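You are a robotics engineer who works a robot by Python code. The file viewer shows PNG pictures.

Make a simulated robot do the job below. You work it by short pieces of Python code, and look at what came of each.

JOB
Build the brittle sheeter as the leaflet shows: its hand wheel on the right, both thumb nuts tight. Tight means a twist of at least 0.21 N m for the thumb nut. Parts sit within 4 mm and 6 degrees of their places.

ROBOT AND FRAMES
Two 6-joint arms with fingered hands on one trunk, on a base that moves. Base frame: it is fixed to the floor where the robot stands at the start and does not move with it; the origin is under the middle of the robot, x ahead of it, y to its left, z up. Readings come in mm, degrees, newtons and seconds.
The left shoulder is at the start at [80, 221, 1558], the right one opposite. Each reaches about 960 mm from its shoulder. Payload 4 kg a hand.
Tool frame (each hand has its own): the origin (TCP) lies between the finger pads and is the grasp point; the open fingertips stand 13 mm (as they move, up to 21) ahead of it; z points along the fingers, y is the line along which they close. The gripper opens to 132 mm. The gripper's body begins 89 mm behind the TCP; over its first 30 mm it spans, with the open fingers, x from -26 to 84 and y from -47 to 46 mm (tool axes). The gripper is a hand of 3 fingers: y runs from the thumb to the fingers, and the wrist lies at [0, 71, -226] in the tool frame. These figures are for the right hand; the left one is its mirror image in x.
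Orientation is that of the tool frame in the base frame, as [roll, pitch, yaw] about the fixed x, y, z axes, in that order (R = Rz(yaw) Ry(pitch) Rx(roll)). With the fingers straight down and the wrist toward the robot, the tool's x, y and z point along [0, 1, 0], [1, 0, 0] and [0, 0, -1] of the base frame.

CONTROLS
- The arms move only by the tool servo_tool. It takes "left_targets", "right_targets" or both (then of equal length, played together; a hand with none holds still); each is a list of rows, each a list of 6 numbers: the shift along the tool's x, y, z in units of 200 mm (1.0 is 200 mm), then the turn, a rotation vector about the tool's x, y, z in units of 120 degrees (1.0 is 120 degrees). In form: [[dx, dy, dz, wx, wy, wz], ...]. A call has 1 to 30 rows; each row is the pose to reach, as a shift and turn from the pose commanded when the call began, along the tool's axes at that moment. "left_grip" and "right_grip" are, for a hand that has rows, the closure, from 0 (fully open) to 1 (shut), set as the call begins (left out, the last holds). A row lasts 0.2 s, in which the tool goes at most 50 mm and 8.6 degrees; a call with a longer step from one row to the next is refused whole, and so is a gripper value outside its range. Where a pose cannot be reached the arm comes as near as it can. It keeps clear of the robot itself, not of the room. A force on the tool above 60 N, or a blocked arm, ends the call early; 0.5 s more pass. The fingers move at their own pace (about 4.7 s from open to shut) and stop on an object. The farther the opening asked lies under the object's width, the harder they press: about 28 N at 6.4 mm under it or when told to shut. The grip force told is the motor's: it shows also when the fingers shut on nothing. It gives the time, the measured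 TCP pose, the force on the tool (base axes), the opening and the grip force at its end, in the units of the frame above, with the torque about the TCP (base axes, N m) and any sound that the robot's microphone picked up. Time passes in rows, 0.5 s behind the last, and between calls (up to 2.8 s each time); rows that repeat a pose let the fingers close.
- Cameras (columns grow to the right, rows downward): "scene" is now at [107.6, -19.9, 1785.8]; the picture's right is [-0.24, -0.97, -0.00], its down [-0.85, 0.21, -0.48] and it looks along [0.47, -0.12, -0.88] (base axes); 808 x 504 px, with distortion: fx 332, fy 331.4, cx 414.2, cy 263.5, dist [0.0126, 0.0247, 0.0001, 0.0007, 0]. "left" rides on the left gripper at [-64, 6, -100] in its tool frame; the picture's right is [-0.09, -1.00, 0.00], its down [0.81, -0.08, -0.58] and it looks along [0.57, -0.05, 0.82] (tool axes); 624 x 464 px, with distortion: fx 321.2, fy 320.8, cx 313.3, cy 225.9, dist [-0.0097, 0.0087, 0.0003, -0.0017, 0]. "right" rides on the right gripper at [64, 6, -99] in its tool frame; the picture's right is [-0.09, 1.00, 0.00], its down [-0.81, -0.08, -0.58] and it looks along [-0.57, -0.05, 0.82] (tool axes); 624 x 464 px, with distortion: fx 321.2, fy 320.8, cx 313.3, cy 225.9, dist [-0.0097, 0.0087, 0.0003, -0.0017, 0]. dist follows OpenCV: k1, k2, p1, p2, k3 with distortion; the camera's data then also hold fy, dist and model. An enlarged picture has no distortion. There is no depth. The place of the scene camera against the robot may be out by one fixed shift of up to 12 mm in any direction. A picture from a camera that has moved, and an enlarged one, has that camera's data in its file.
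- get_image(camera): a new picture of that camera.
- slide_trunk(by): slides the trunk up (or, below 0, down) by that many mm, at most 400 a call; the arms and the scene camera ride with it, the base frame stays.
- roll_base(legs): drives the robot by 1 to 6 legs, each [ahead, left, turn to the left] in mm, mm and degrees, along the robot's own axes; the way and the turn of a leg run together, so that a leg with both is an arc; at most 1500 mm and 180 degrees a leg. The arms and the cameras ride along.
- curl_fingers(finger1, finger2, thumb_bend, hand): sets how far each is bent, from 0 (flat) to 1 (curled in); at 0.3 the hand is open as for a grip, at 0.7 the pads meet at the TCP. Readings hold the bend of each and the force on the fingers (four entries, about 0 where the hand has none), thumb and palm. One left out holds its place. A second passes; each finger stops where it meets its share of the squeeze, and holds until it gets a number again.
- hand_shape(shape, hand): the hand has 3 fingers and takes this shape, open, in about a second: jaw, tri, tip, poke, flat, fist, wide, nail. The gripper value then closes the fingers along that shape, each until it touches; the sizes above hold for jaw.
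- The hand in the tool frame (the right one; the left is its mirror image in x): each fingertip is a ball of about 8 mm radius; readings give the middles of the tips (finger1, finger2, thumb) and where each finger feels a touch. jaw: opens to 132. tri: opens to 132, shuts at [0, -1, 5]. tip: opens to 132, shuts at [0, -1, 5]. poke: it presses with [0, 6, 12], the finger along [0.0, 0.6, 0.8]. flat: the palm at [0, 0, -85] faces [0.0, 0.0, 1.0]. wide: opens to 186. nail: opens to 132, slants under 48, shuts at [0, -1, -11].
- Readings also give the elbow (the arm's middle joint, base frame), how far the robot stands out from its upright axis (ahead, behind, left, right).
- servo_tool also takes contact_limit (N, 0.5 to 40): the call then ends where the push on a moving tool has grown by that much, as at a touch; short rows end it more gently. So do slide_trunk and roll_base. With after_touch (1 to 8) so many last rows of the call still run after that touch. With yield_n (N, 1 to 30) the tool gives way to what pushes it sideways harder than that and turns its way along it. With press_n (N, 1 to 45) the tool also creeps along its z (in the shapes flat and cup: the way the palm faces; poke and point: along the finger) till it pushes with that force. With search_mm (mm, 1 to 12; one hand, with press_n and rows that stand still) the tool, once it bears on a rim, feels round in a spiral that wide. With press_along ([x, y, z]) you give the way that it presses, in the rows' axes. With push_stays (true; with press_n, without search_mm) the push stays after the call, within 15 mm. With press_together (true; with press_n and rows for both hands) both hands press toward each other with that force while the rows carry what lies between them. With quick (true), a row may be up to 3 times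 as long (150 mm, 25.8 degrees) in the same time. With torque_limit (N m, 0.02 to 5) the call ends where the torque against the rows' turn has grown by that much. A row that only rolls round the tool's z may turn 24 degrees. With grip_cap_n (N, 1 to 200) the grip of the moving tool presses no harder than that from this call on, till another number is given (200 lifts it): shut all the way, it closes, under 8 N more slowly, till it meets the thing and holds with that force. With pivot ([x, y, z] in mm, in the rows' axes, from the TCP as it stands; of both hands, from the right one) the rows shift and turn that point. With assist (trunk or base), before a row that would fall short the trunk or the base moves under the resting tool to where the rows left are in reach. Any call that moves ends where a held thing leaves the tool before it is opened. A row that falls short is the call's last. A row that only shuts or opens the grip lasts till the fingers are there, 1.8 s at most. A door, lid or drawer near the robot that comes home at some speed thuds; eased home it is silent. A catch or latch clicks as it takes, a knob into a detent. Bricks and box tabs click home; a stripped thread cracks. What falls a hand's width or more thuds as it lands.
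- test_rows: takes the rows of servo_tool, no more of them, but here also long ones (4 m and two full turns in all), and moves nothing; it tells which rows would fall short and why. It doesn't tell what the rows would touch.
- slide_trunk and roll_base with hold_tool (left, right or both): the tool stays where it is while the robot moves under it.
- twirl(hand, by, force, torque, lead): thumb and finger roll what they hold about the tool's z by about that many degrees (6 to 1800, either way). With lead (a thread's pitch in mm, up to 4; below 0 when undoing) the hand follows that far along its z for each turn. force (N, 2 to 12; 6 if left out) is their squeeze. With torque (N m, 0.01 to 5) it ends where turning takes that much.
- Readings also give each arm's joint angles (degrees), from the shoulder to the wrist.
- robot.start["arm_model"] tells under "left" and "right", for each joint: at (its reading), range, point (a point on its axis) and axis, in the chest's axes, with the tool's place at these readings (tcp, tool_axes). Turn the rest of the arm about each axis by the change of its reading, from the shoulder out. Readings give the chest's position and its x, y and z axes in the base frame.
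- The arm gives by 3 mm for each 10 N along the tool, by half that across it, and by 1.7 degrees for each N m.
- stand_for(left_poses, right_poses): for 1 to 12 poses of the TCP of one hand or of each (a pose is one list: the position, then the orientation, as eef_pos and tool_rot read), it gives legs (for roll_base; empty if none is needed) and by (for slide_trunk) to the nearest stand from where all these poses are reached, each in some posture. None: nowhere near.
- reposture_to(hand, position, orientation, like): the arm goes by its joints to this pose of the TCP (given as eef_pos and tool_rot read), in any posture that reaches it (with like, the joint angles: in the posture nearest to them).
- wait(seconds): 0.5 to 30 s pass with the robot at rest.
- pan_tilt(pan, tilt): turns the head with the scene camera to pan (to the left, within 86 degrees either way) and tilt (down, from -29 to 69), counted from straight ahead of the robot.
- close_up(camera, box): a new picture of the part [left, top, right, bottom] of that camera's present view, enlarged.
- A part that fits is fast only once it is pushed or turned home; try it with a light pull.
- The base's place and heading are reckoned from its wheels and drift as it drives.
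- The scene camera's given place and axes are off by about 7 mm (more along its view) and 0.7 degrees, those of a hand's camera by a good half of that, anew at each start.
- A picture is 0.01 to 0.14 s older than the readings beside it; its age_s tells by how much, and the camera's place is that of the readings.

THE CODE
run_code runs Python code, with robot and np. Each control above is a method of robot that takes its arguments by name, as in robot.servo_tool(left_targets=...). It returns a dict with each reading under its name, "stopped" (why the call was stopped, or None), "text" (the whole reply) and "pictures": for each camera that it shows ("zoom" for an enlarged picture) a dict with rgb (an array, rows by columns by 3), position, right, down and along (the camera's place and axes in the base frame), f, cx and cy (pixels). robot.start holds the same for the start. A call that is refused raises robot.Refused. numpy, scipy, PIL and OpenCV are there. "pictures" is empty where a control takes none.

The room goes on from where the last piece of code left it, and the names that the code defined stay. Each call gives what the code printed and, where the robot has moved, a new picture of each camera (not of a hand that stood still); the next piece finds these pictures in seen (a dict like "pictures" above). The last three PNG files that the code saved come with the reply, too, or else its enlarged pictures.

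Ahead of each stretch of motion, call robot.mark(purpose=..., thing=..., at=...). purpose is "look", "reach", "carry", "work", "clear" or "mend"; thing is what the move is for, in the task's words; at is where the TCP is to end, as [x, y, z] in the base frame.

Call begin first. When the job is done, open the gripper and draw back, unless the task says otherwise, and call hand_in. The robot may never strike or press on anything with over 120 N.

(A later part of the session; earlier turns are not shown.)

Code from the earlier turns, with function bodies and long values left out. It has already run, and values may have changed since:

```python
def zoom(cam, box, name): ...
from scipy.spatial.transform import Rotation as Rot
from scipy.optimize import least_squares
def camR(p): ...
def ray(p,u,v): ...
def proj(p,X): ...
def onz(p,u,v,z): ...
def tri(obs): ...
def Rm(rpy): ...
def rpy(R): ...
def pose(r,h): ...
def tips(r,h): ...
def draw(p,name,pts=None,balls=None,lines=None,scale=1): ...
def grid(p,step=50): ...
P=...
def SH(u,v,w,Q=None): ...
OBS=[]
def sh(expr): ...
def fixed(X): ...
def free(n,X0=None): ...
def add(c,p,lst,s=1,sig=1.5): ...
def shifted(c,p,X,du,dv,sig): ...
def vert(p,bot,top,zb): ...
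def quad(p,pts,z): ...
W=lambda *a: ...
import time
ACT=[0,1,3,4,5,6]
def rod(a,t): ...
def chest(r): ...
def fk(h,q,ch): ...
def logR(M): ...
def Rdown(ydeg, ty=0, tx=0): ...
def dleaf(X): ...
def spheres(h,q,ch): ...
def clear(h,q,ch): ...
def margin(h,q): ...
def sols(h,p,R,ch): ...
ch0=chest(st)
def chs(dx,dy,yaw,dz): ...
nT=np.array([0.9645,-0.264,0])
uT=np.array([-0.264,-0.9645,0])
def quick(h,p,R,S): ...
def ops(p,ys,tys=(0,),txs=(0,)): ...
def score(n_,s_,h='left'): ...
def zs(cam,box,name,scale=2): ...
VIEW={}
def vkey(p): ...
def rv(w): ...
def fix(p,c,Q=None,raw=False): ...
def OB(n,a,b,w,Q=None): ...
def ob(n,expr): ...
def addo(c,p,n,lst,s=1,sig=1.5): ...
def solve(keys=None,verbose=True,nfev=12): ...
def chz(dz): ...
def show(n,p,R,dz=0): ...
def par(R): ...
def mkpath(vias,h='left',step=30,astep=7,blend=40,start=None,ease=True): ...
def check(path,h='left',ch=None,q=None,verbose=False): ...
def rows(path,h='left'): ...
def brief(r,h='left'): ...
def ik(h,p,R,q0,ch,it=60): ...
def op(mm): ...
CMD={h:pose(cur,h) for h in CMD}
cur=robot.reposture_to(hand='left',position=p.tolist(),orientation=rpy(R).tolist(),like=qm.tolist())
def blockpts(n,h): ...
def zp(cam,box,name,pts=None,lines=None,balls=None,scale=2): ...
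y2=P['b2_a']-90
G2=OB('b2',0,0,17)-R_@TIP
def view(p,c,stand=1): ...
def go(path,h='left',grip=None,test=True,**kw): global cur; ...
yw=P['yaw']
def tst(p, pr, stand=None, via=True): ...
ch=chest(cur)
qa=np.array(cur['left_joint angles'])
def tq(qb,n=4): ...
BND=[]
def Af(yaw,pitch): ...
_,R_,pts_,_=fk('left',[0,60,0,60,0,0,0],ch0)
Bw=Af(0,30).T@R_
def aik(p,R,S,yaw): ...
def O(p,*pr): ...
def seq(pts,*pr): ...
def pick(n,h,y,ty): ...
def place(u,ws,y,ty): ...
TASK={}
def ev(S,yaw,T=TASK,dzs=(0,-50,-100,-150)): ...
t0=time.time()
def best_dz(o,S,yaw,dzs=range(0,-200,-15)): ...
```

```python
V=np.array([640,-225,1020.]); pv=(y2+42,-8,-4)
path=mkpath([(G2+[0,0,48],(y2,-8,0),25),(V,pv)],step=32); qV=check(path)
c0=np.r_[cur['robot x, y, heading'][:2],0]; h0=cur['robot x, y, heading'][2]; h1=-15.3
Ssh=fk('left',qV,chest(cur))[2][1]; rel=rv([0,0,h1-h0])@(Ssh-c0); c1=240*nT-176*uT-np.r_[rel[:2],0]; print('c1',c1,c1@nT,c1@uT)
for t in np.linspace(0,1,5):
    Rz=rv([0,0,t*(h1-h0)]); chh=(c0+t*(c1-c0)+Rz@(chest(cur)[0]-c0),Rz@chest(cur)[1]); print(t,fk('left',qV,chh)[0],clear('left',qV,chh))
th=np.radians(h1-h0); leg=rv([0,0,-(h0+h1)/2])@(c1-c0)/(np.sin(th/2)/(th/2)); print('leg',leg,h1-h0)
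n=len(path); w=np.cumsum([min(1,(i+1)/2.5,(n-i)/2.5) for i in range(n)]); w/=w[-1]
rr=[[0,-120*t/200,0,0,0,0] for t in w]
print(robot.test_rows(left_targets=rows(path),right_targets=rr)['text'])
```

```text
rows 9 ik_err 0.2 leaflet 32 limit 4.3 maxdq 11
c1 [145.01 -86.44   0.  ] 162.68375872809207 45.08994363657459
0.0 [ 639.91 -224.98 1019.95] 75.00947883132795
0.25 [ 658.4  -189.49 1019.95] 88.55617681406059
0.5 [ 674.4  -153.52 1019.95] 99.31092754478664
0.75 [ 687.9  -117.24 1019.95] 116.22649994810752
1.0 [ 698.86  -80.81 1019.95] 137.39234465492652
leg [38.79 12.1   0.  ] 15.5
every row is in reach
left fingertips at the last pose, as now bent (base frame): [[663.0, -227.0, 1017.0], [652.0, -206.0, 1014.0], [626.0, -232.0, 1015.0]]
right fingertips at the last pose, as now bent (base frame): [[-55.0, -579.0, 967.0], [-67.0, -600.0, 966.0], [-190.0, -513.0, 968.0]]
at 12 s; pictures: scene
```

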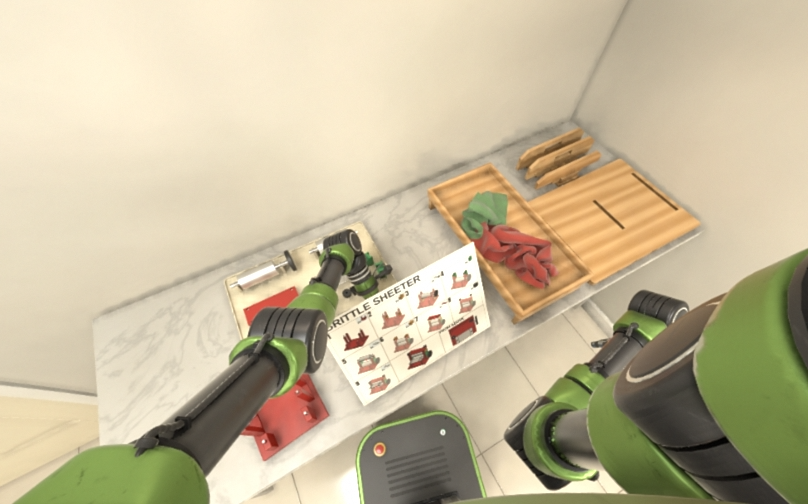

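```python
robot.mark(purpose='carry',thing='lower bearing block',at=SH(P['U'],0,48).round(0).tolist())
go(path,right_targets=rr)
if not cur['stopped'] and cur['left_opening']>15:
    cur=robot.roll_base(legs=[[float(leg[0]),float(leg[1]),h1-h0]]); CMD={h:pose(cur,h) for h in CMD}; brief(cur); print(cur['robot x, y, heading'],cur['right_eef_pos'])
```

```text
t 15.1 stopped None | pos [ 641.2 -225.2 1019.8] par [27.2 -7.9 -3.6] | err [ 1.2 -0.2 -0.2] [-0.09  0.4  -0.18]
  F [0.0, 0.2, -1.5] M [-0.01, 0.02, 0.01] open 20.1 grip 18.2 ff [8.5, 8.5, 0.1, 0.1, 17.0, 0.1] tips [[-12.3, 18.0, 5.4], [12.1, 18.1, 4.9], [0.6, -17.3, 3.3]]
  q [-0.4, 11.6, 0.0, 88.0, 37.0, -110.1, 65.6] chest [105.4, -84.6, 1586.7]
   left_touch [[-12.5, 12.9, 4.8], [12.6, 13.3, 5.3], [-0.1, -11.6, 3.8]]
   left joints allow a turn about the tool's z of [10.0, -100.0]
   right joints allow a turn about the tool's z of [30.0, -70.0]
t 18.9 stopped stopped in leg 1: the robot was blocked (the scanner: something stands in the base's way); the commanded pose is now the measured one | pos [ 677.2 -154.4 1020. ] par [35.  -8.1 -3.5] | err [0. 0. 0.] [0. 0. 0.]
  F [-0.1, -0.3, -2.2] M [-0.01, 0.05, 0.01] open 20.1 grip 17.7 ff [7.9, 7.7, 0.1, 0.1, 15.7, 0.1] tips [[-12.3, 18.0, 5.4], [12.1, 18.1, 4.9], [-0.6, -16.8, 4.2]]
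  q [-0.4, 11.6, 0.0, 88.0, 37.0, -110.1, 65.6] chest [126.6, -86.1, 1586.9]
   left_touch [[-12.0, 12.4, 4.9], [11.7, 11.3, 5.1], [-0.1, -10.7, 4.3]]
   stops so far 1
   stopped in leg 1 the robot was blocked (the scanner: something stands in the base's way); the commanded pose is now the measured one
[125.4, -85.2, -22.9] [-39.7, -580.4, 970.6]
at 19 s; pictures: scene, right, left
```

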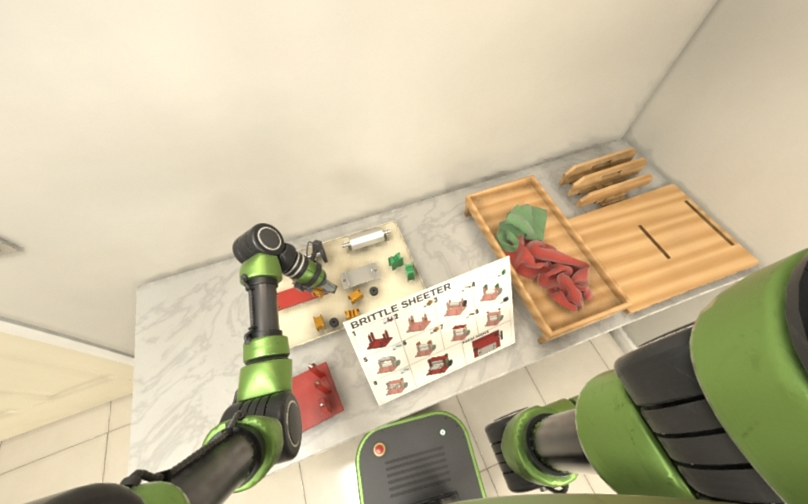

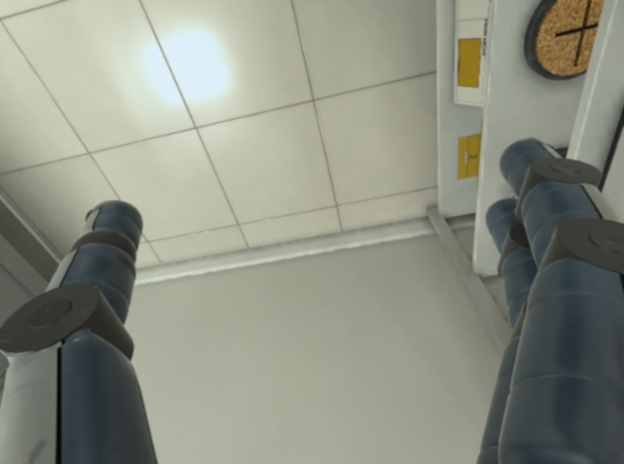

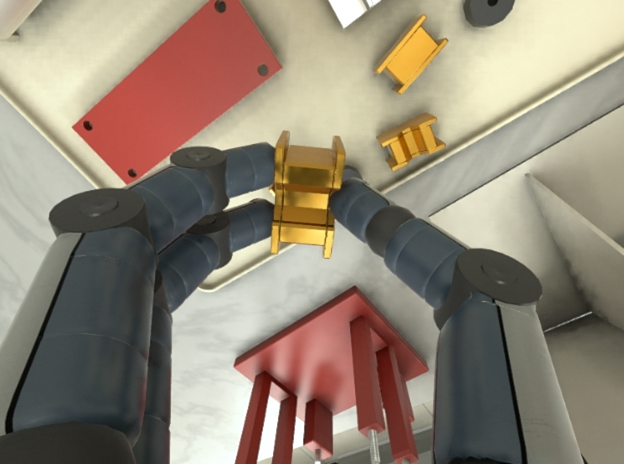

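```python
r3=cur; ch=chest(cur); S=fk('left',cur['left_joint angles'],ch)[2][1]; byaw=cur['robot x, y, heading'][2]; print(S,S@nT,S@uT)
print('b1',best_dz(pick('b1',22,-90,-8),S,byaw))
for n,h in [('g1',45),('g2',45),('c1',25),('c2',25)]:
    for y in (-90,90):
        for ty in ((-20,-10,0,10,20) if n[0]=='g' else (0,)):
            b=best_dz(pick(n,h,y,ty),S,byaw)
            if b[0]>1: print(n,round(P[n+'_a']+y),ty,b)
for u in (-68,68):
    for y in (-90,90):
        print('place',u,y,[(ty,[float(best_dz(place(u,(w,),y,ty),S,byaw,(0,))[0]) for w in (50,180,200)]) for ty in (-8,0,10)])
for n in ('r1','r2','fdp','pl','fd','rpA','rpT'):
    for o in TASK[n]: print(n,np.round(o[0][2]),best_dz(o,S,byaw))
L3a=zp('left',[365,5,525,180],'a.png',pts=blockpts('b1','hB')+blockpts('c2','hC'))
L3b=zp('left',[60,0,300,190],'b.png',pts=[OB('pl',a*P['U'],b*P['Vp'],P['ph']) for a in (-1,1) for b in (-1,1)])
L3c=zp('left',[210,280,450,464],'c.png',pts=[SH(a*P['Bu'],P['Bb'],b*P['hb']) for a in (-1,1) for b in (0,1)])
```

```text
[ 283.44   88.96 1586.97] 249.88813220463408 -160.6321113081194
b1 (np.float64(3.0), 0, [-11, 25, 46, 15, -109, 9], 38)
g1 -4 -20 (np.float64(2.5), -135, [-18, 50, 27, 37, -101, 28], 32)
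g1 -4 -10 (np.float64(1.1), -180, [-21, 53, 29, 32, -108, 39], 14)
g1 176 -10 (np.float64(2.0), -90, [-35, 47, 26, -43, -61, -113], 28)
g1 176 0 (np.float64(4.2), -45, [-33, 41, 30, -40, -51, -109], 34)
g1 176 10 (np.float64(4.9), -15, [-30, 35, 34, -37, -41, -106], 30)
g1 176 20 (np.float64(2.1), 0, [-27, 30, 38, -32, -31, -105], 18)
g2 -112 0 (np.float64(1.3), -150, [-38, 52, 27, -31, -104, -53], 15)
g2 68 -10 (np.float64(4.1), 0, [-29, 32, 38, 42, -48, 93], 26)
g2 68 0 (np.float64(5.3), -30, [-27, 38, 33, 42, -58, 98], 42)
g2 68 10 (np.float64(5.1), -90, [-25, 43, 34, 42, -71, 107], 30)
g2 68 20 (np.float64(2.3), -150, [-23, 51, 28, 45, -81, 113], 19)
c1 75 0 (np.float64(24.3), 0, [5, 6, 73, 41, -80, 85], 107)
c2 1 0 (np.float64(6.5), -30, [-12, 35, 35, 23, -103, 35], 52)
place -68 -90 [(-8, [12.4, 5.0, 2.5]), (0, [5.9, 5.9, 5.9]), (10, [7.5, 7.5, 7.5])]
place -68 90 [(-8, [5.8, 0.9, -1.7]), (0, [11.7, -3.9, -6.5]), (10, [7.8, -9.6, -12.2])]
place 68 -90 [(-8, [-4.1, -12.5, -15.2]), (0, [-1.1, -8.4, -11.1]), (10, [5.1, -3.2, -5.9])]
place 68 90 [(-8, [4.6, 4.6, 4.6]), (0, [5.2, 3.7, 4.0]), (10, [14.1, 8.6, 6.0])]
r1 [-15   0 -30] (np.float64(5.9), -30, [2, 38, 34, 1, -82, 6], 133)
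r1 [-15   0 -40] (np.float64(7.9), 0, [2, 32, 38, 0, -70, 6], 121)
r1 [165   0   0] (np.float64(3.2), 0, [2, 38, 28, -9, -27, -167], 140)
r1 [165   0  15] (np.float64(12.3), 0, [1, 25, 47, -19, -17, -158], 99)
r2 [-15   0 -30] (np.float64(4.1), -150, [-20, 51, 30, 5, -91, 27], 37)
r2 [-15   0 -40] (np.float64(5.1), -105, [-22, 44, 35, 0, -79, 30], 30)
r2 [-15   0 -50] (np.float64(2.6), -60, [-23, 42, 27, -6, -61, 34], 40)
r2 [165   0   0] (np.float64(4.2), -120, [-21, 48, 30, -26, -45, -139], 43)
r2 [165   0  15] (np.float64(2.6), -60, [-23, 42, 27, -56, -31, -109], 41)
r2 [165   0  30] (np.float64(-0.8), -45, [-26, 38, 24, -97, -32, -69], 7)
fdp [75.  0.  0.] (np.float64(4.6), -15, [-11, 35, 31, 44, -61, 88], 67)
fdp [255.   0.   0.] (np.float64(2.0), -90, [-24, 45, 26, -33, -94, -54], 41)
pl [165.   0.   0.] (np.float64(-3.7), 0, [2, 15, 60, -7, -36, -170], 90)
pl [165.   0.   0.] (np.float64(-0.3), 0, [1, 15, 60, -8, -36, -168], 85)
pl [165.   0.   0.] (np.float64(3.1), 0, [0, 15, 60, -9, -36, -167], 80)
fd [80.  0.  0.] (np.float64(-7.0), -165, [31, -30, 142, 44, -118, 92], 134)
fd [-100.    0.    0.] (np.float64(8.3), 0, [-14, -28, 113, -36, -103, -65], 102)
rpA [-10.   0. -25.] (np.float64(-1.2), 0, [8, -26, 109, 1, -97, 5], 89)
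rpA [-10.   0. -35.] (np.float64(7.8), 0, [7, -32, 110, 1, -83, 6], 90)
rpT [170.   0.   0.] (np.float64(-0.4), 0, [7, -32, 110, -7, -38, -170], 139)
rpT [170.   0. -15.] (np.float64(-3.4), 0, [9, -23, 107, -2, -59, -175], 137)
at 19 s; pictures: a.png, b.png, c.png
```

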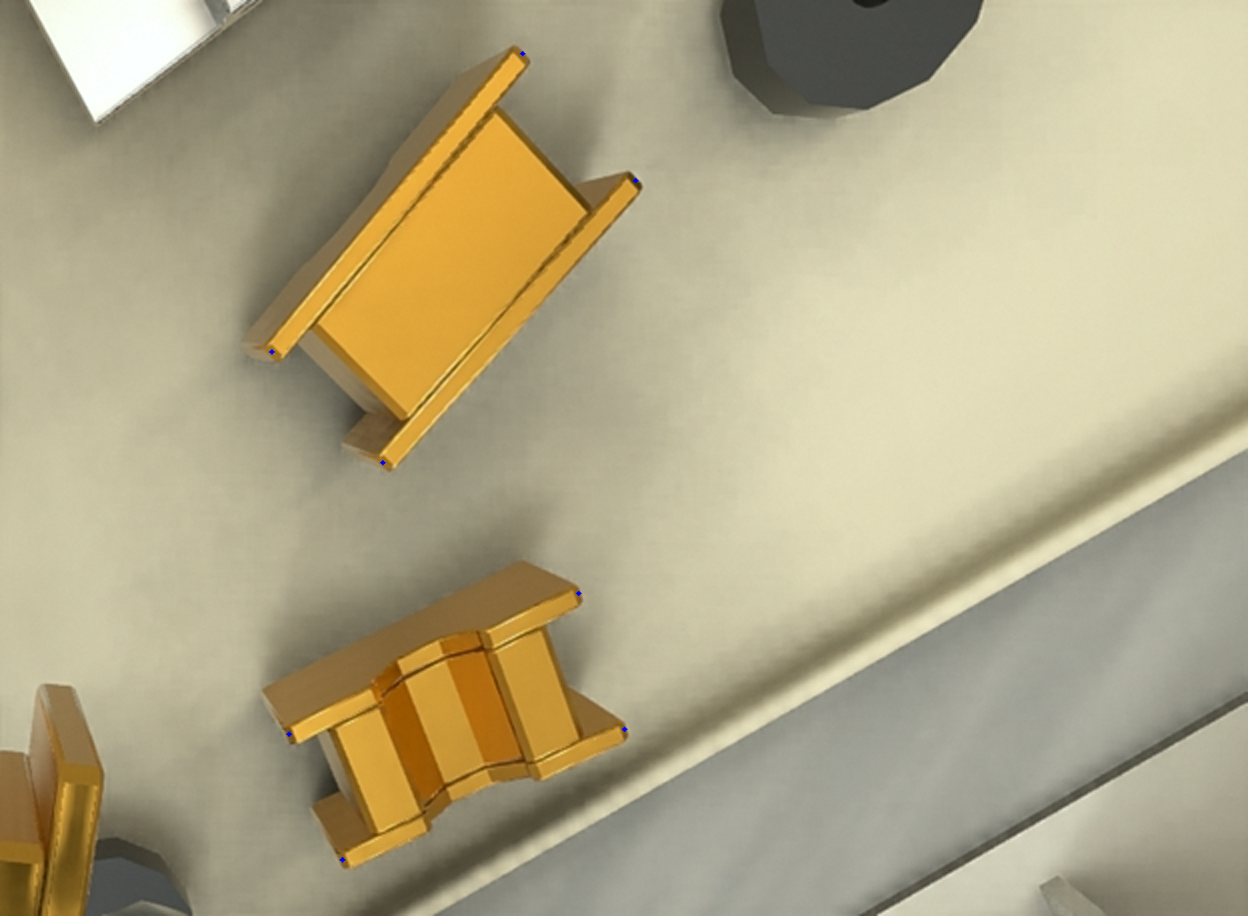

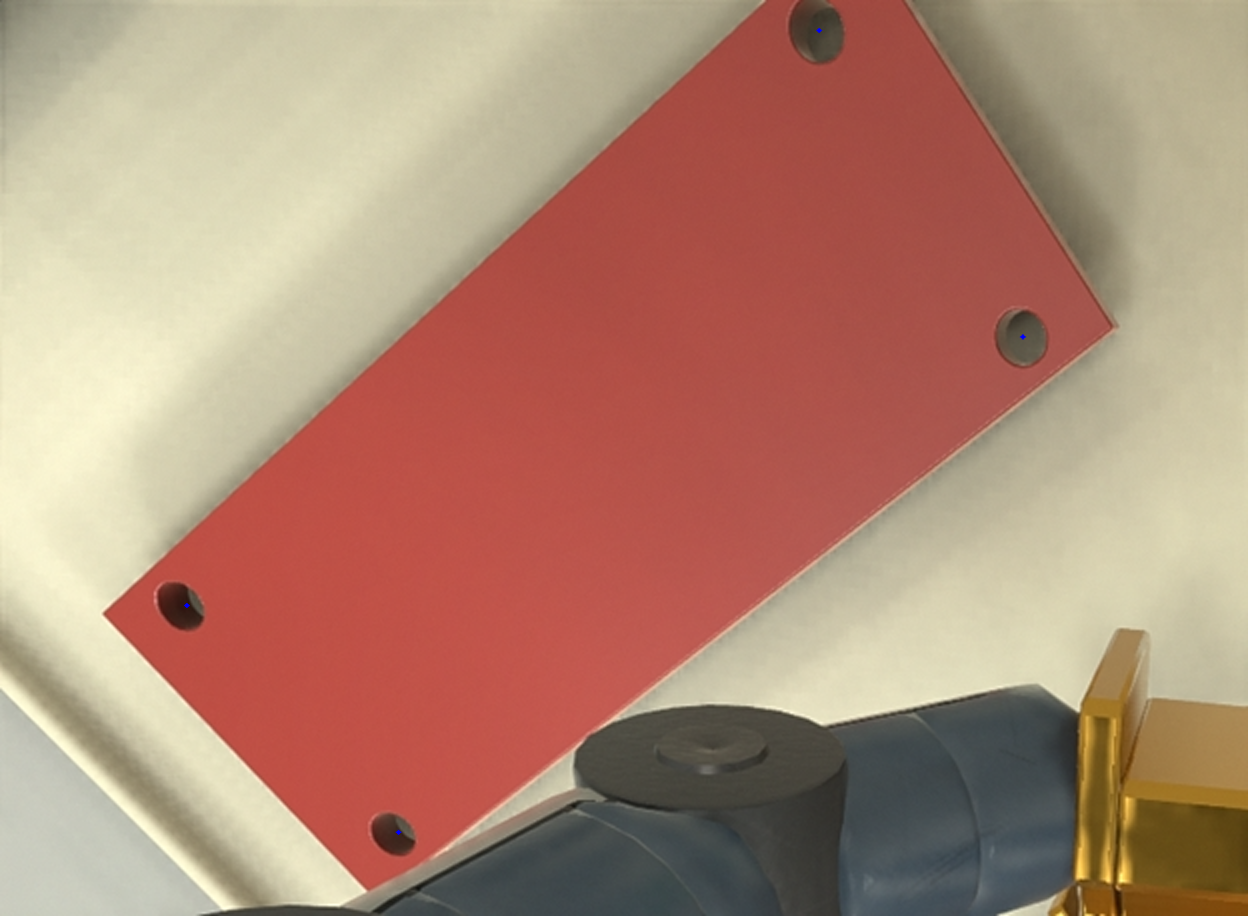

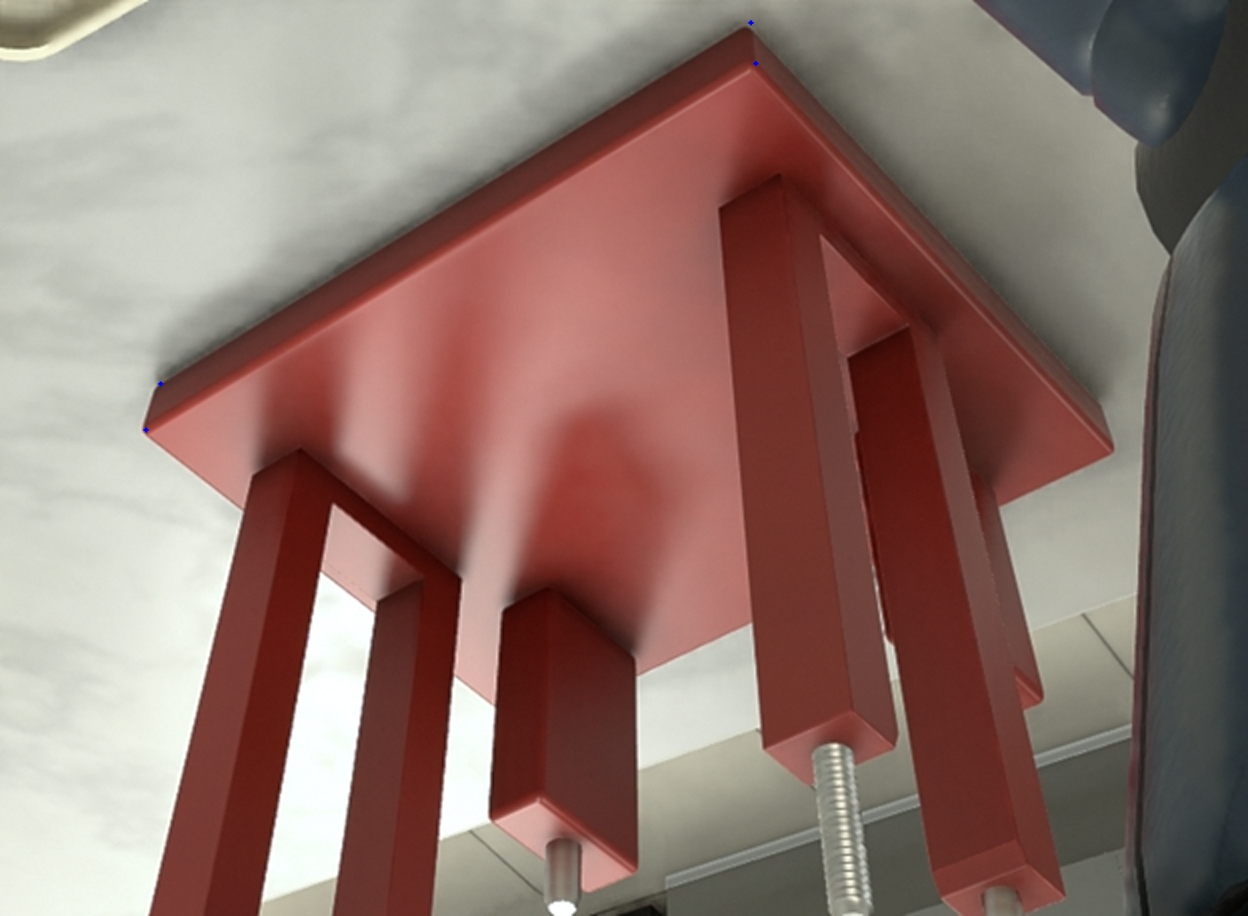

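```python
addo('left',L3a,'c2',[('-L,-Fm,hC',522,54),('L,-Fm,hC',275,354),('-L,Fm,hC',635,180),('L,Fm,hC',385,464)],2)
addo('left',L3a,'b1',[('-L,-Fm,hB',578,594),('L,-Fm,hB',291,735),('-L,Fm,hB',624,730),('L,Fm,hB',344,860)],2)
addo('left',L3b,'pl',[('-U,-Vp,ph',817,31),('-U,Vp,ph',1021,337),('U,-Vp,ph',180,606),('U,Vp,ph',393,834),('pL,-pW,ph',103,613),('-pL,pW,ph',1113,326)],2,.8)
addo('left',L3c,None,[('-U-pw,Vo,hb',252,477),('-U+pw,Vo,hb',301,448),('U-pw,Vo,hb',719,208),('U+pw,Vo,hb',780,173),('-U+pw,Vi,hs',332,503),('U+pw,Vi,hs',820,235),('U+pw,-Vi,hs',909,324),('U-pw,-Vi,hs',848,358),('U-pw,Vo,H',764,749),('U+pw,Vo,H',853,708),('U+pw,Vc,H',896,747),('U+pw,-Vo,H',1067,899),('-Us,Vs,Hsp',562,908),('-U+pw,-Vo,hb',462,578)],2,1)
solve(verbose=False)
print({k:round(P[k],2) for k in P if k in('x0','y0','z0','yaw','tt','U','H','hs','Hs','Hp') or k.startswith('left_')})
yw=P['yaw']; yp=yw+90; Hv=SH(P['U'],0,176)
path=mkpath([([590,-60,1058],(yp-8,-8,0),70),(Hv,(yp,-8,0))],step=30); check(path)
go(path);
```

```text
{'x0': np.float64(507.81), 'y0': np.float64(32.3), 'z0': np.float64(863.13), 'yaw': np.float64(-9.59), 'U': np.float64(67.85), 'hs': np.float64(20.25), 'H': np.float64(123.8), 'Hp': np.float64(132.8), 'Hs': np.float64(145.87), 'left_t0': np.float64(2.57), 'left_r0': np.float64(0.12), 'left_t1': np.float64(5.14), 'left_r1': np.float64(0.31), 'left_t2': np.float64(0.95), 'left_r2': np.float64(0.13), 'tt': np.float64(3.66)}
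rows 10 ik_err 0.0 leaflet 61 limit 5.4 maxdq 6
t 22.1 stopped None | pos [ 496.8  -34.9 1037.4] par [80.3 -8.  -0.3] | err [ 0.29 -0.29 -1.73] [ 0.29 -0.05 -0.07]
  F [-1.1, -0.4, -2.7] M [0.01, -0.03, -0.02] open 20.1 grip 18.2 ff [8.0, 7.9, 0.0, 0.0, 15.8, 0.0] tips [[-12.1, 16.9, 3.7], [11.8, 17.5, 4.5], [0.6, -18.1, 3.8]]
  q [9.0, -28.5, 0.0, 128.5, 39.2, -88.8, 94.5] chest [124.5, -86.0, 1588.1]
   left_touch [[-12.3, 11.6, 3.6], [12.5, 12.0, 3.8], [0.6, -11.7, 4.2]]
   left joints allow a turn about the tool's z of [40.0, -60.0]
   stops so far 1
at 22 s; pictures: scene, left
```

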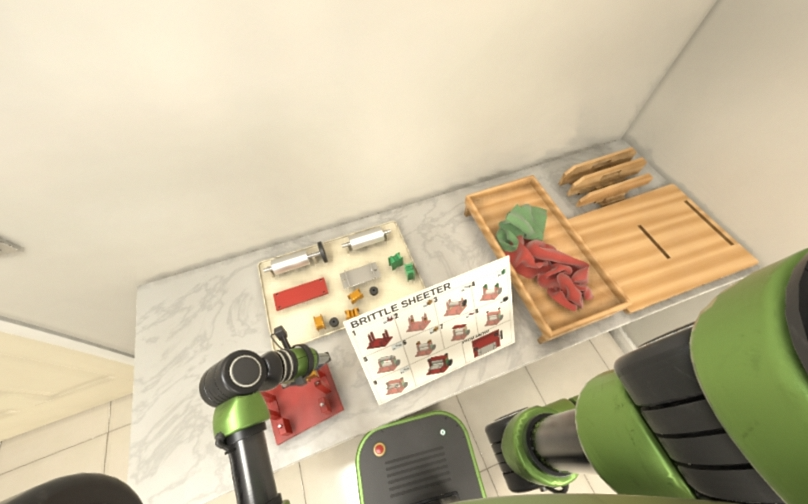

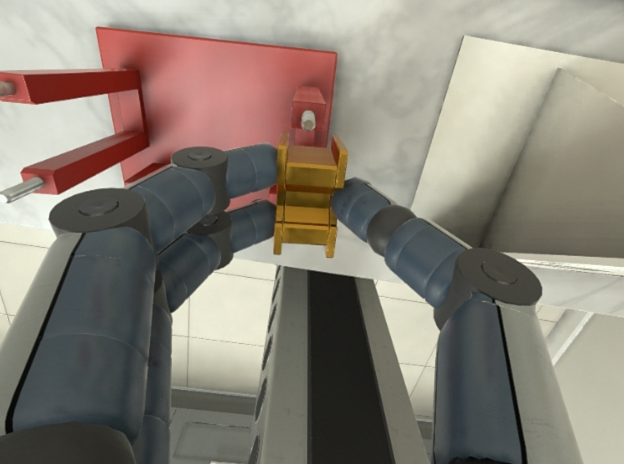

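```python
def shpts():
    out=[]
    for a in (-1,1):
        for b in (-1,1):
            out.append(SH(a*P['U'],b*P['Vp'],P['Hs'] if a*b>0 else P['Hp']))
            for c in (-1,1):
                for v in ('Vo','Vc'): out.append(SH(a*P['U']+c*P['pw'],b*P[v],P['H']))
        for v in ('Bb','Bf'): out.append(SH(a*P['Bu'],P[v],P['hb']))
        out.append(SH(a*P['Us'],P['Vs'],P['Hsp']))
    return out
L4a=zp('left',[215,125,405,265],'a.png')
L4b=zp('left',[240,45,380,150],'b.png',pts=shpts())
L4c=zp('left',[0,20,250,205],'c.png',pts=shpts())
```

```text
at 22 s; pictures: a.png, b.png, c.png
```

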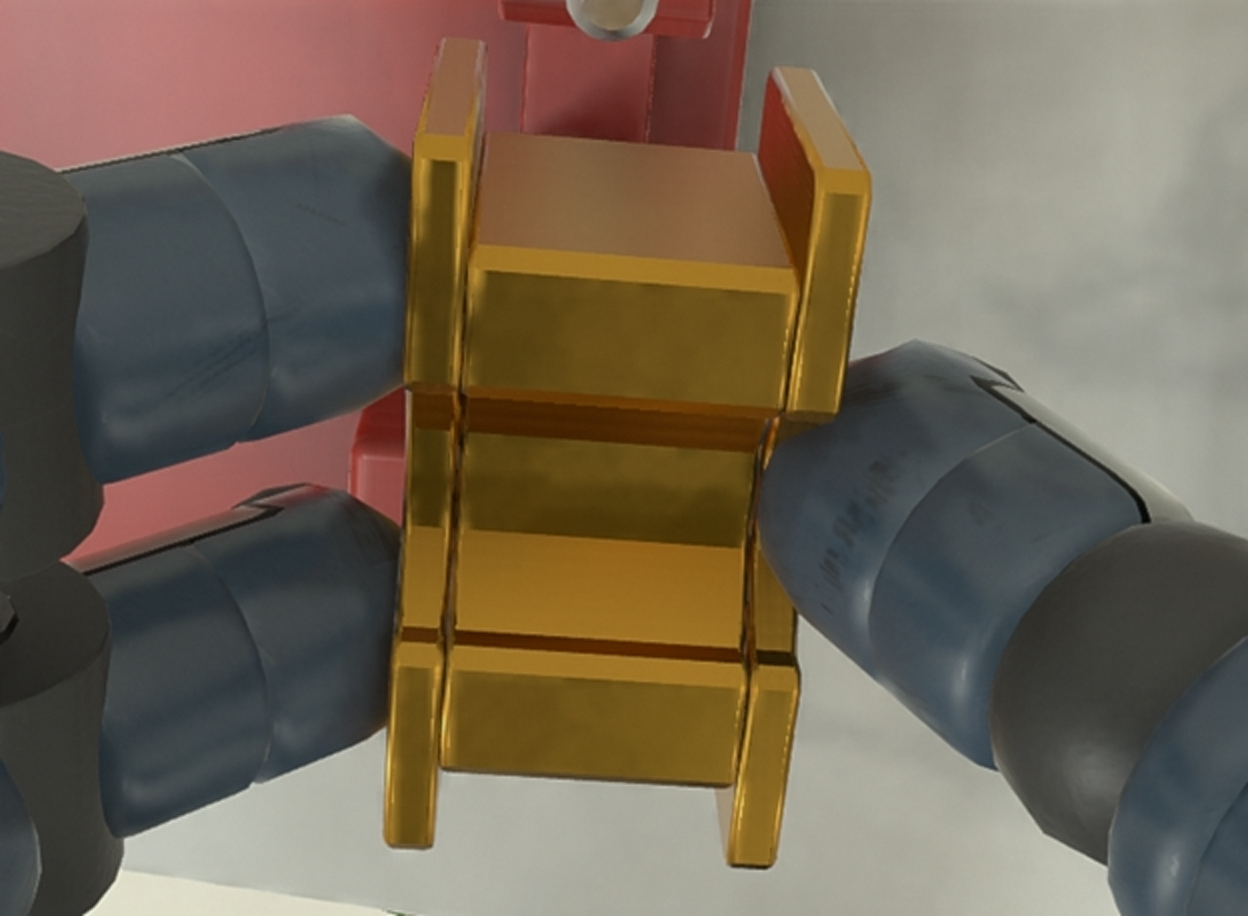

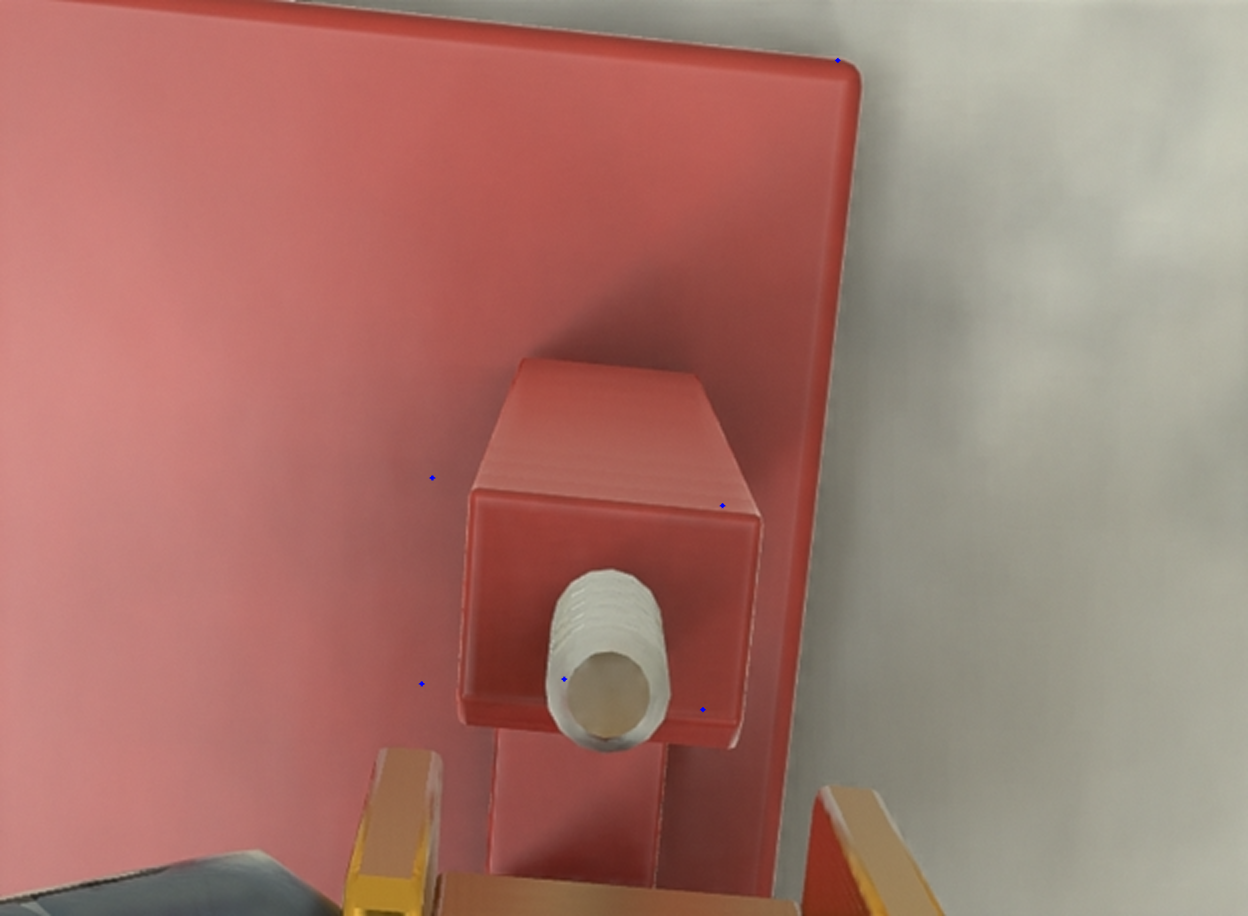

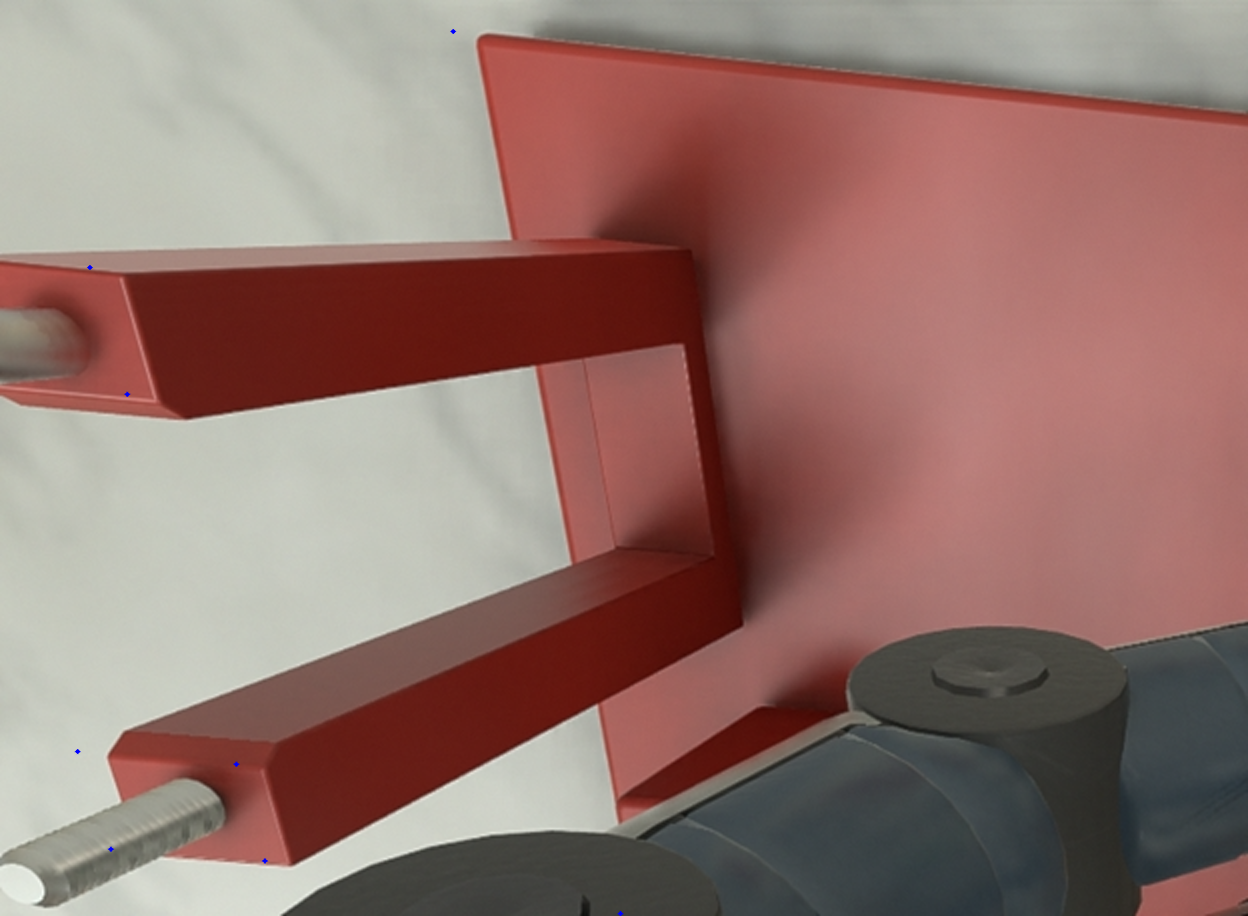

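```python
addo('left',L4b,None,[('U,Vp,Hs',608,694),('U-pw,Vo,H',470,488),('U+pw,Vo,H',763,516),('U-pw,Vc,H',458,697),('U+pw,Vc,H',743,724),('U-pw,Vo,hb',521,358),('U+pw,Vo,hb',699,376),('Bu,Bb,hb',859,66)],2,1.2)
addo('left',L4c,None,[('-U,-Vp,Hs',21,884),('-U+pw,Vo,H',125,275),('-U+pw,Vc,H',159,401),('-U-pw,-Vc,H',108,756),('-U+pw,-Vc,H',266,768),('-U+pw,-Vo,H',293,866),('-U+pw,Vo,hb',692,250),('-U+pw,-Vo,hb',743,624),('-U+pw,Vi,hs',684,344),('-U+pw,-Vi,hs',714,557),('-U-pw,-Vi,hs',615,547),('-Bu,Bb,hb',477,35)],2,1)
solve(verbose=False)
def showP():
    print(' '.join(f'{k}={P[k]:.2f}' for k in P if k in('x0','y0','z0','yaw','tt','U','H','hs','Hs','Hp','Vi','pw') or k.startswith('left_')))
    n=list(VIEW.values())[-1][0]; print('view',n,np.array([P[f'{n}_{t}{i}'] for t in 'tr' for i in range(3)]))
showP()
def RS(): return np.array([SH(1,0,0)-SH(0,0,0),SH(0,1,0)-SH(0,0,0),[0,0,1]]).T
def fitobj(obs,t0,rsig=5):
    # obs: (fixed pic, local point in sheeter-aligned object axes, u, v); gives origin (u,v,w) and rotvec (deg) in sheeter axes
    def res(x):
        R=rv(x[3:]); return np.r_[np.concatenate([proj(p,SH(*(x[:3]+R@np.array(l,float))))[0]-[u,v] for p,l,u,v in obs]),x[3:]/rsig]
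    r=least_squares(res,np.r_[t0,0,0,0].astype(float)); sd=np.sqrt(np.diag(np.linalg.inv(r.jac.T@r.jac)))
    print('obj',r.x,'sd',sd,'res',r.fun[:-3].round(1)); return r.x
def O2(p,lst,s=2,c='left'):
    q=fix(p,c); return [(q,l,(u+.5)/s-.5,(v+.5)/s-.5) for l,u,v in lst]
L,Fm=P['L'],P['Fm']; h=P['hB']
x=fitobj(O2(L4a,[((-Fm,L,h),442,148),((Fm,L,h),843,182),((-Fm,-L,h),409,848),((Fm,-L,h),751,866),((-Fm,L,0),463,40),((Fm,L,0),793,67)]),[68,0,154])
fa=fix(L4a,'left')
def tosh(X): return RS().T@(X-SH(0,0,0))
for px in [(470,255),(795,280),(442,770),(733,787),(432,846),(727,860),(386,842),(775,864)]: print(tosh(onz(fa,px[0]/2,px[1]/2,P['z0']+x[2]+h))-x[:3])
```

```text
x0=507.44 y0=31.10 z0=863.86 yaw=-9.51 U=67.75 pw=7.84 Vi=15.86 hs=19.97 H=123.31 Hp=132.28 Hs=145.41 left_t0=2.49 left_r0=0.12 left_t1=5.06 left_r1=0.34 left_t2=0.68 left_r2=0.06 tt=3.42
view v7 [ 0.39  0.92  0.54  0.01 -0.01 -0.  ]
obj [ 68.92  -0.18 153.07   0.87   1.22   0.05] sd [0.1  0.12 0.24 0.22 0.24 0.14] res [-0.4  0.3  0.4 -0.4  0.2 -0.4 -0.2  0.2 -0.2 -0.1  0.   0.4]
[-7.83 14.75 25.96]
[ 8.83 14.88 25.96]
[ -7.82 -15.58  25.96]
[  8.98 -15.34  25.96]
[ -8.16 -20.76  25.96]
[  9.17 -20.32  25.96]
[-10.85 -20.7   25.96]
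[ 12.03 -20.37  25.96]
at 22 s; pictures: none, as the robot has not moved
```

```python
def handfor(x,t,rot=(0,0,0)):
    # hand pose that takes the held thing from pose x (sheeter axes) to t
    D=RS()@rv(rot)@rv(x[3:]).T@RS().T; p,R=CMD['left']
    return SH(*t)+D@(p-SH(*x[:3])), D@R
def V_(pR,*b): return (pR[0],par(pR[1]),*b)
path=mkpath([V_(handfor(x,(P['U'],0,140))),V_(handfor(x,(P['U'],0,126)))],step=10)
go(path)
L5a=zp('left',[215,115,405,262],'a.png',pts=shpts())
L5b=zp('left',[0,20,380,250],'b.png',pts=shpts())
```

```text
t 23.7 stopped None | pos [ 496.8  -34.9 1011.4] par [80.5 -7.3  1.2] | err [-0.62 -1.67  0.26] [-0.09 -0.15  0.01]
  F [0.0, 0.7, -1.5] M [-0.01, 0.02, 0.02] open 20.1 grip 17.9 ff [8.1, 8.0, 0.1, 0.0, 15.9, 0.0] tips [[-12.1, 16.9, 3.7], [11.8, 17.5, 4.5], [0.6, -18.1, 3.8]]
  q [11.0, -28.1, 0.0, 123.5, 41.0, -87.0, 90.6] chest [124.5, -86.0, 1588.1]
   left_touch [[-10.8, 11.9, 4.1], [12.2, 12.4, 3.6], [0.4, -12.6, 3.8]]
   left joints allow a turn about the tool's z of [40.0, -60.0]
   stops so far 1
at 24 s; pictures: scene, left, a.png, b.png
```

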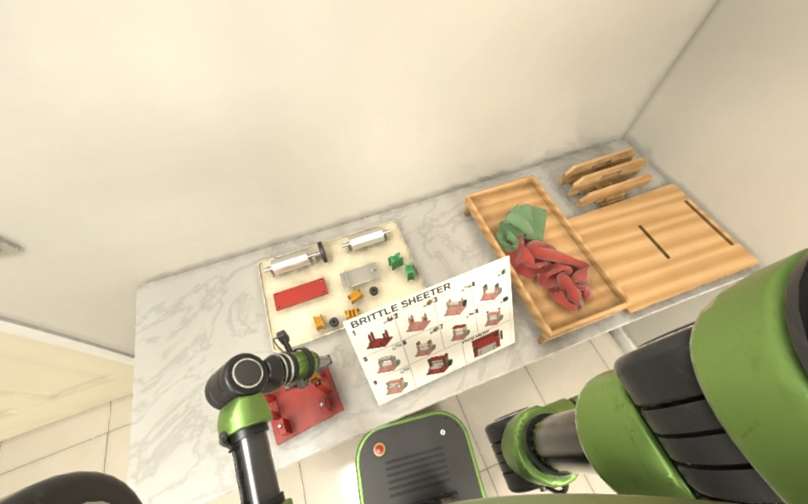

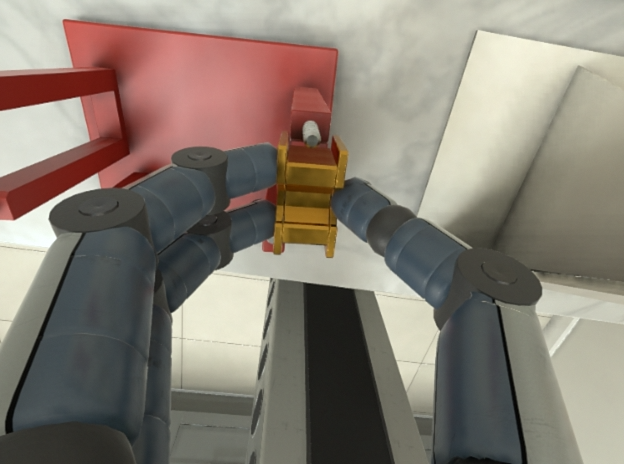

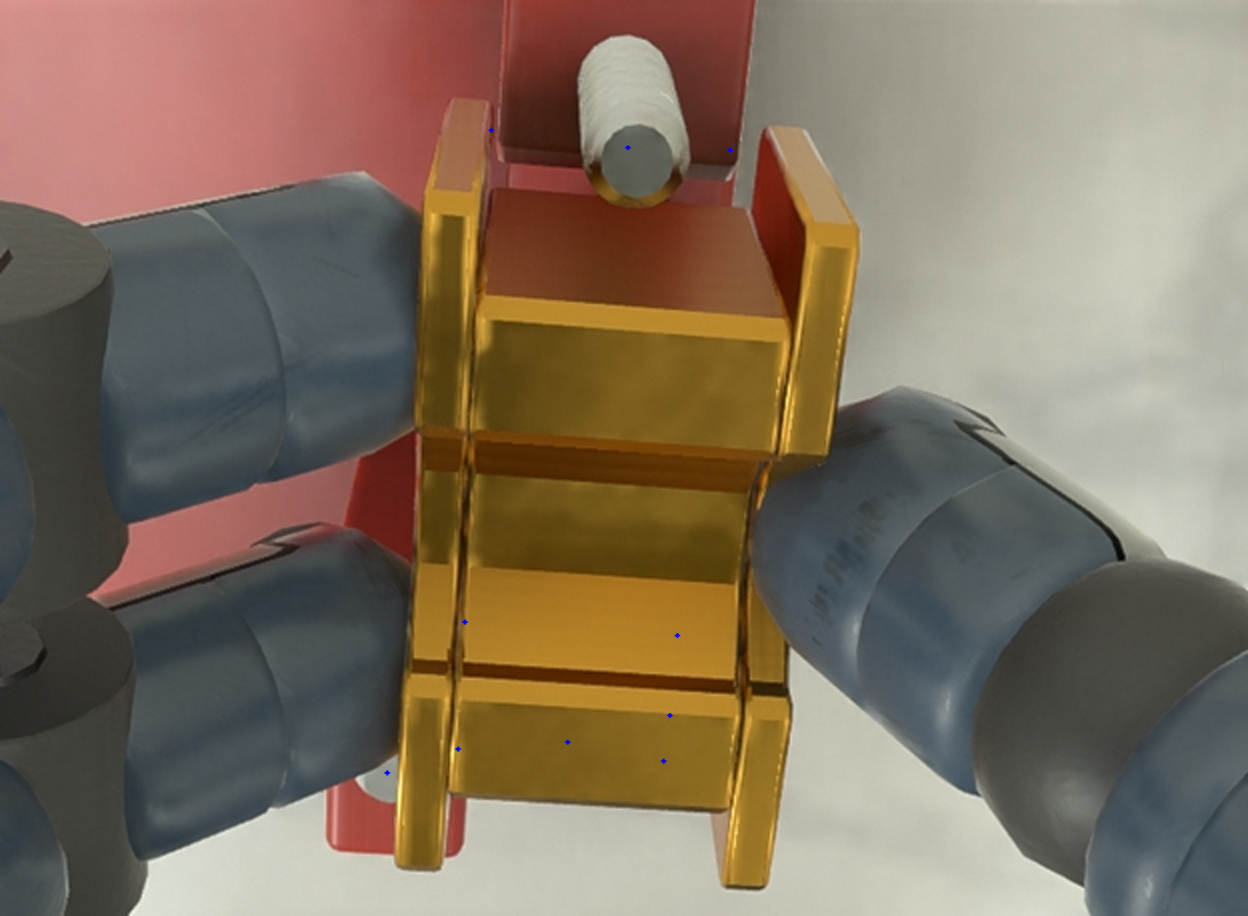

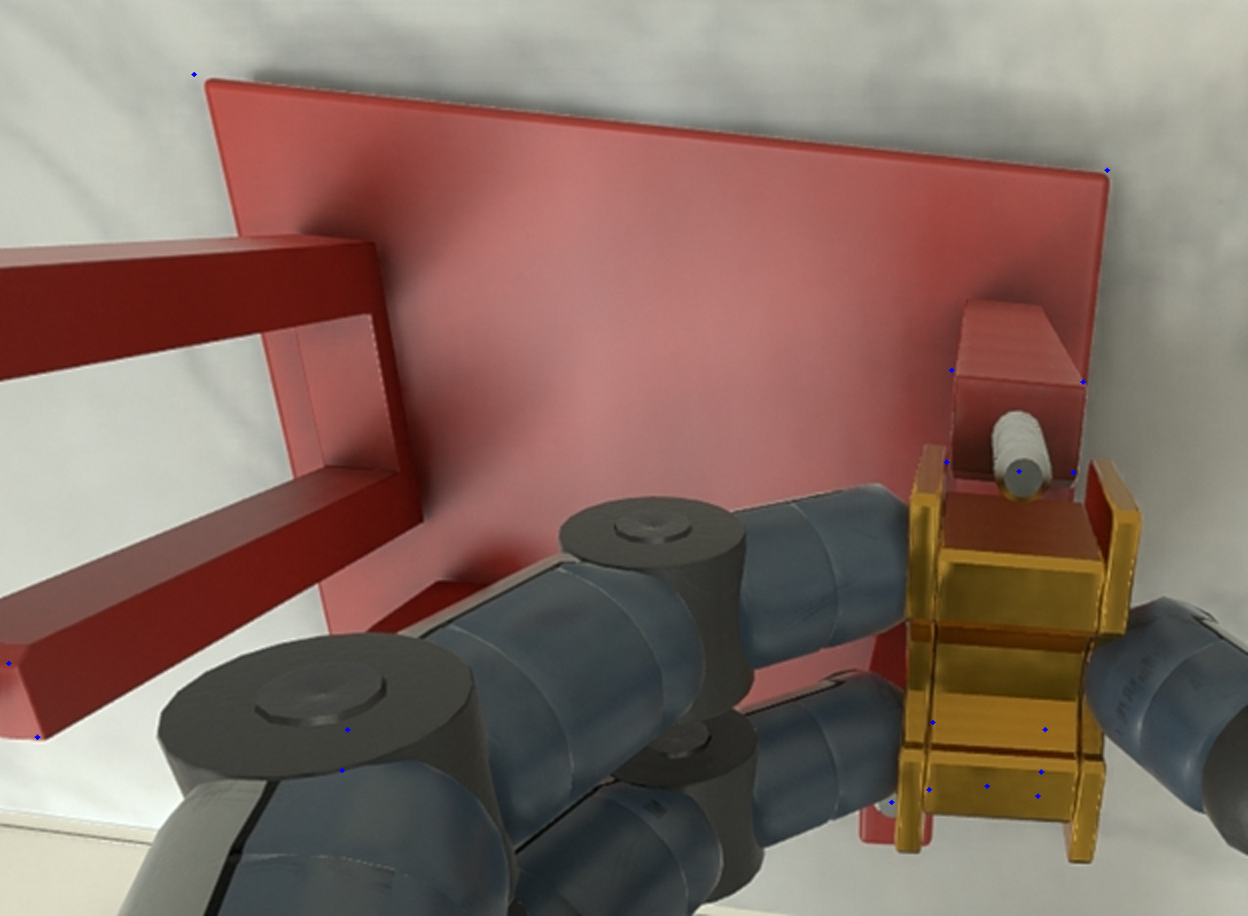

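```python
def solveview():
    n=list(VIEW.values())[-1][0]; solve(keys=[f'{n}_{t}{i}' for t in 'tr' for i in range(3)],verbose=False); showP()
    print('res',np.array([proj(fix(o[1],o[0]),o[2](P))[0]-o[3:5] for o in OBS if VIEW[vkey(o[1])][0]==n]).round(1).tolist())
addo('left',L5a,None,[('U,Vp,Hs',637,161),('U-pw,Vc,H',498,147),('U+pw,Vc,H',738,166)],2,1)
addo('left',L5b,None,[('U-pw,Vo,H',956,376),('U+pw,Vo,H',1086,386),('U-pw,Vo,hb',967,299),('U+pw,Vo,hb',1042,306),('-U+pw,Vo,hb',374,242),('-U+pw,-Vo,hb',424,520),('-U+pw,Vi,hs',371,314),('-U+pw,-Vi,hs',399,473),('-U+pw,-Vo,H',47,738),('-Bu,Bb,hb',205,79),('Bu,Bb,hb',1109,175)],2,1)
solveview()
x=fitobj(O2(L5a,[((-Fm,L,h),451,203),((Fm,L,h),832,235),((-Fm,-L,h),419,869),((Fm,-L,h),745,887),((-Fm,L,0),471,99),((Fm,L,0),785,127)]),[68,0,126])
```

```text
x0=507.44 y0=31.10 z0=863.86 yaw=-9.51 U=67.75 pw=7.84 Vi=15.86 hs=19.97 H=123.31 Hp=132.28 Hs=145.41 left_t0=2.49 left_r0=0.12 left_t1=5.06 left_r1=0.34 left_t2=0.68 left_r2=0.06 tt=3.42
view v8 [ 0.96  0.4   0.39  0.05 -0.05  0.07]
res [[-0.3, 0.8], [0.7, -2.0], [-0.5, -1.6], [0.0, 0.8], [0.3, 1.7], [0.2, -0.0], [-0.4, 0.0], [1.1, 0.1], [0.6, 0.2], [-0.1, -0.4], [0.4, -0.9], [-0.4, 1.1], [-1.9, 0.4], [0.3, 0.4]]
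obj [ 68.06   0.4  126.04   0.    -0.14   0.01] sd [0.1  0.13 0.25 0.23 0.26 0.15] res [-0.5  0.2  0.7 -0.2  0.2 -0.3 -0.4  0.  -0.1  0.4  0.1 -0.1]
at 24 s; pictures: none, as the robot has not moved
```

```python
def slide(x,u,v,ws,rot=(0,0,0)): return [handfor(x,(u,v,w),rot) for w in ws]
ws=[125,123,121,118.5,116,112]+list(np.arange(107,34,-5))+[33,30,28]
path=slide(x,P['U'],0.1,ws); check(path)
go(path,contact_limit=5);
```

```text
rows 24 ik_err 0.1 leaflet 63 limit 24.1 maxdq 1
t 28.9 stopped None | pos [495.1 -33.7 914. ] par [80.5 -7.3  1.2] | err [-1.88 -0.28  0.82] [-0.2  -0.09  0.01]
  F [0.1, -1.5, -2.1] M [-0.02, -0.02, 0.01] open 19.6 grip 17.7 ff [8.3, 8.1, 0.1, 0.1, 16.4, 0.0] tips [[-12.1, 16.9, 3.7], [11.8, 17.5, 4.5], [0.6, -18.1, 3.8]]
  q [11.3, -26.0, 0.0, 105.8, 42.6, -75.5, 79.9] chest [124.6, -86.0, 1588.1]
   left_touch [[-12.2, 11.1, 3.5], [11.8, 11.1, 4.3], [-0.2, -12.0, 4.0]]
   left joints allow a turn about the tool's z of [80.0, -50.0]
   stops so far 1
at 29 s; pictures: scene, left
```

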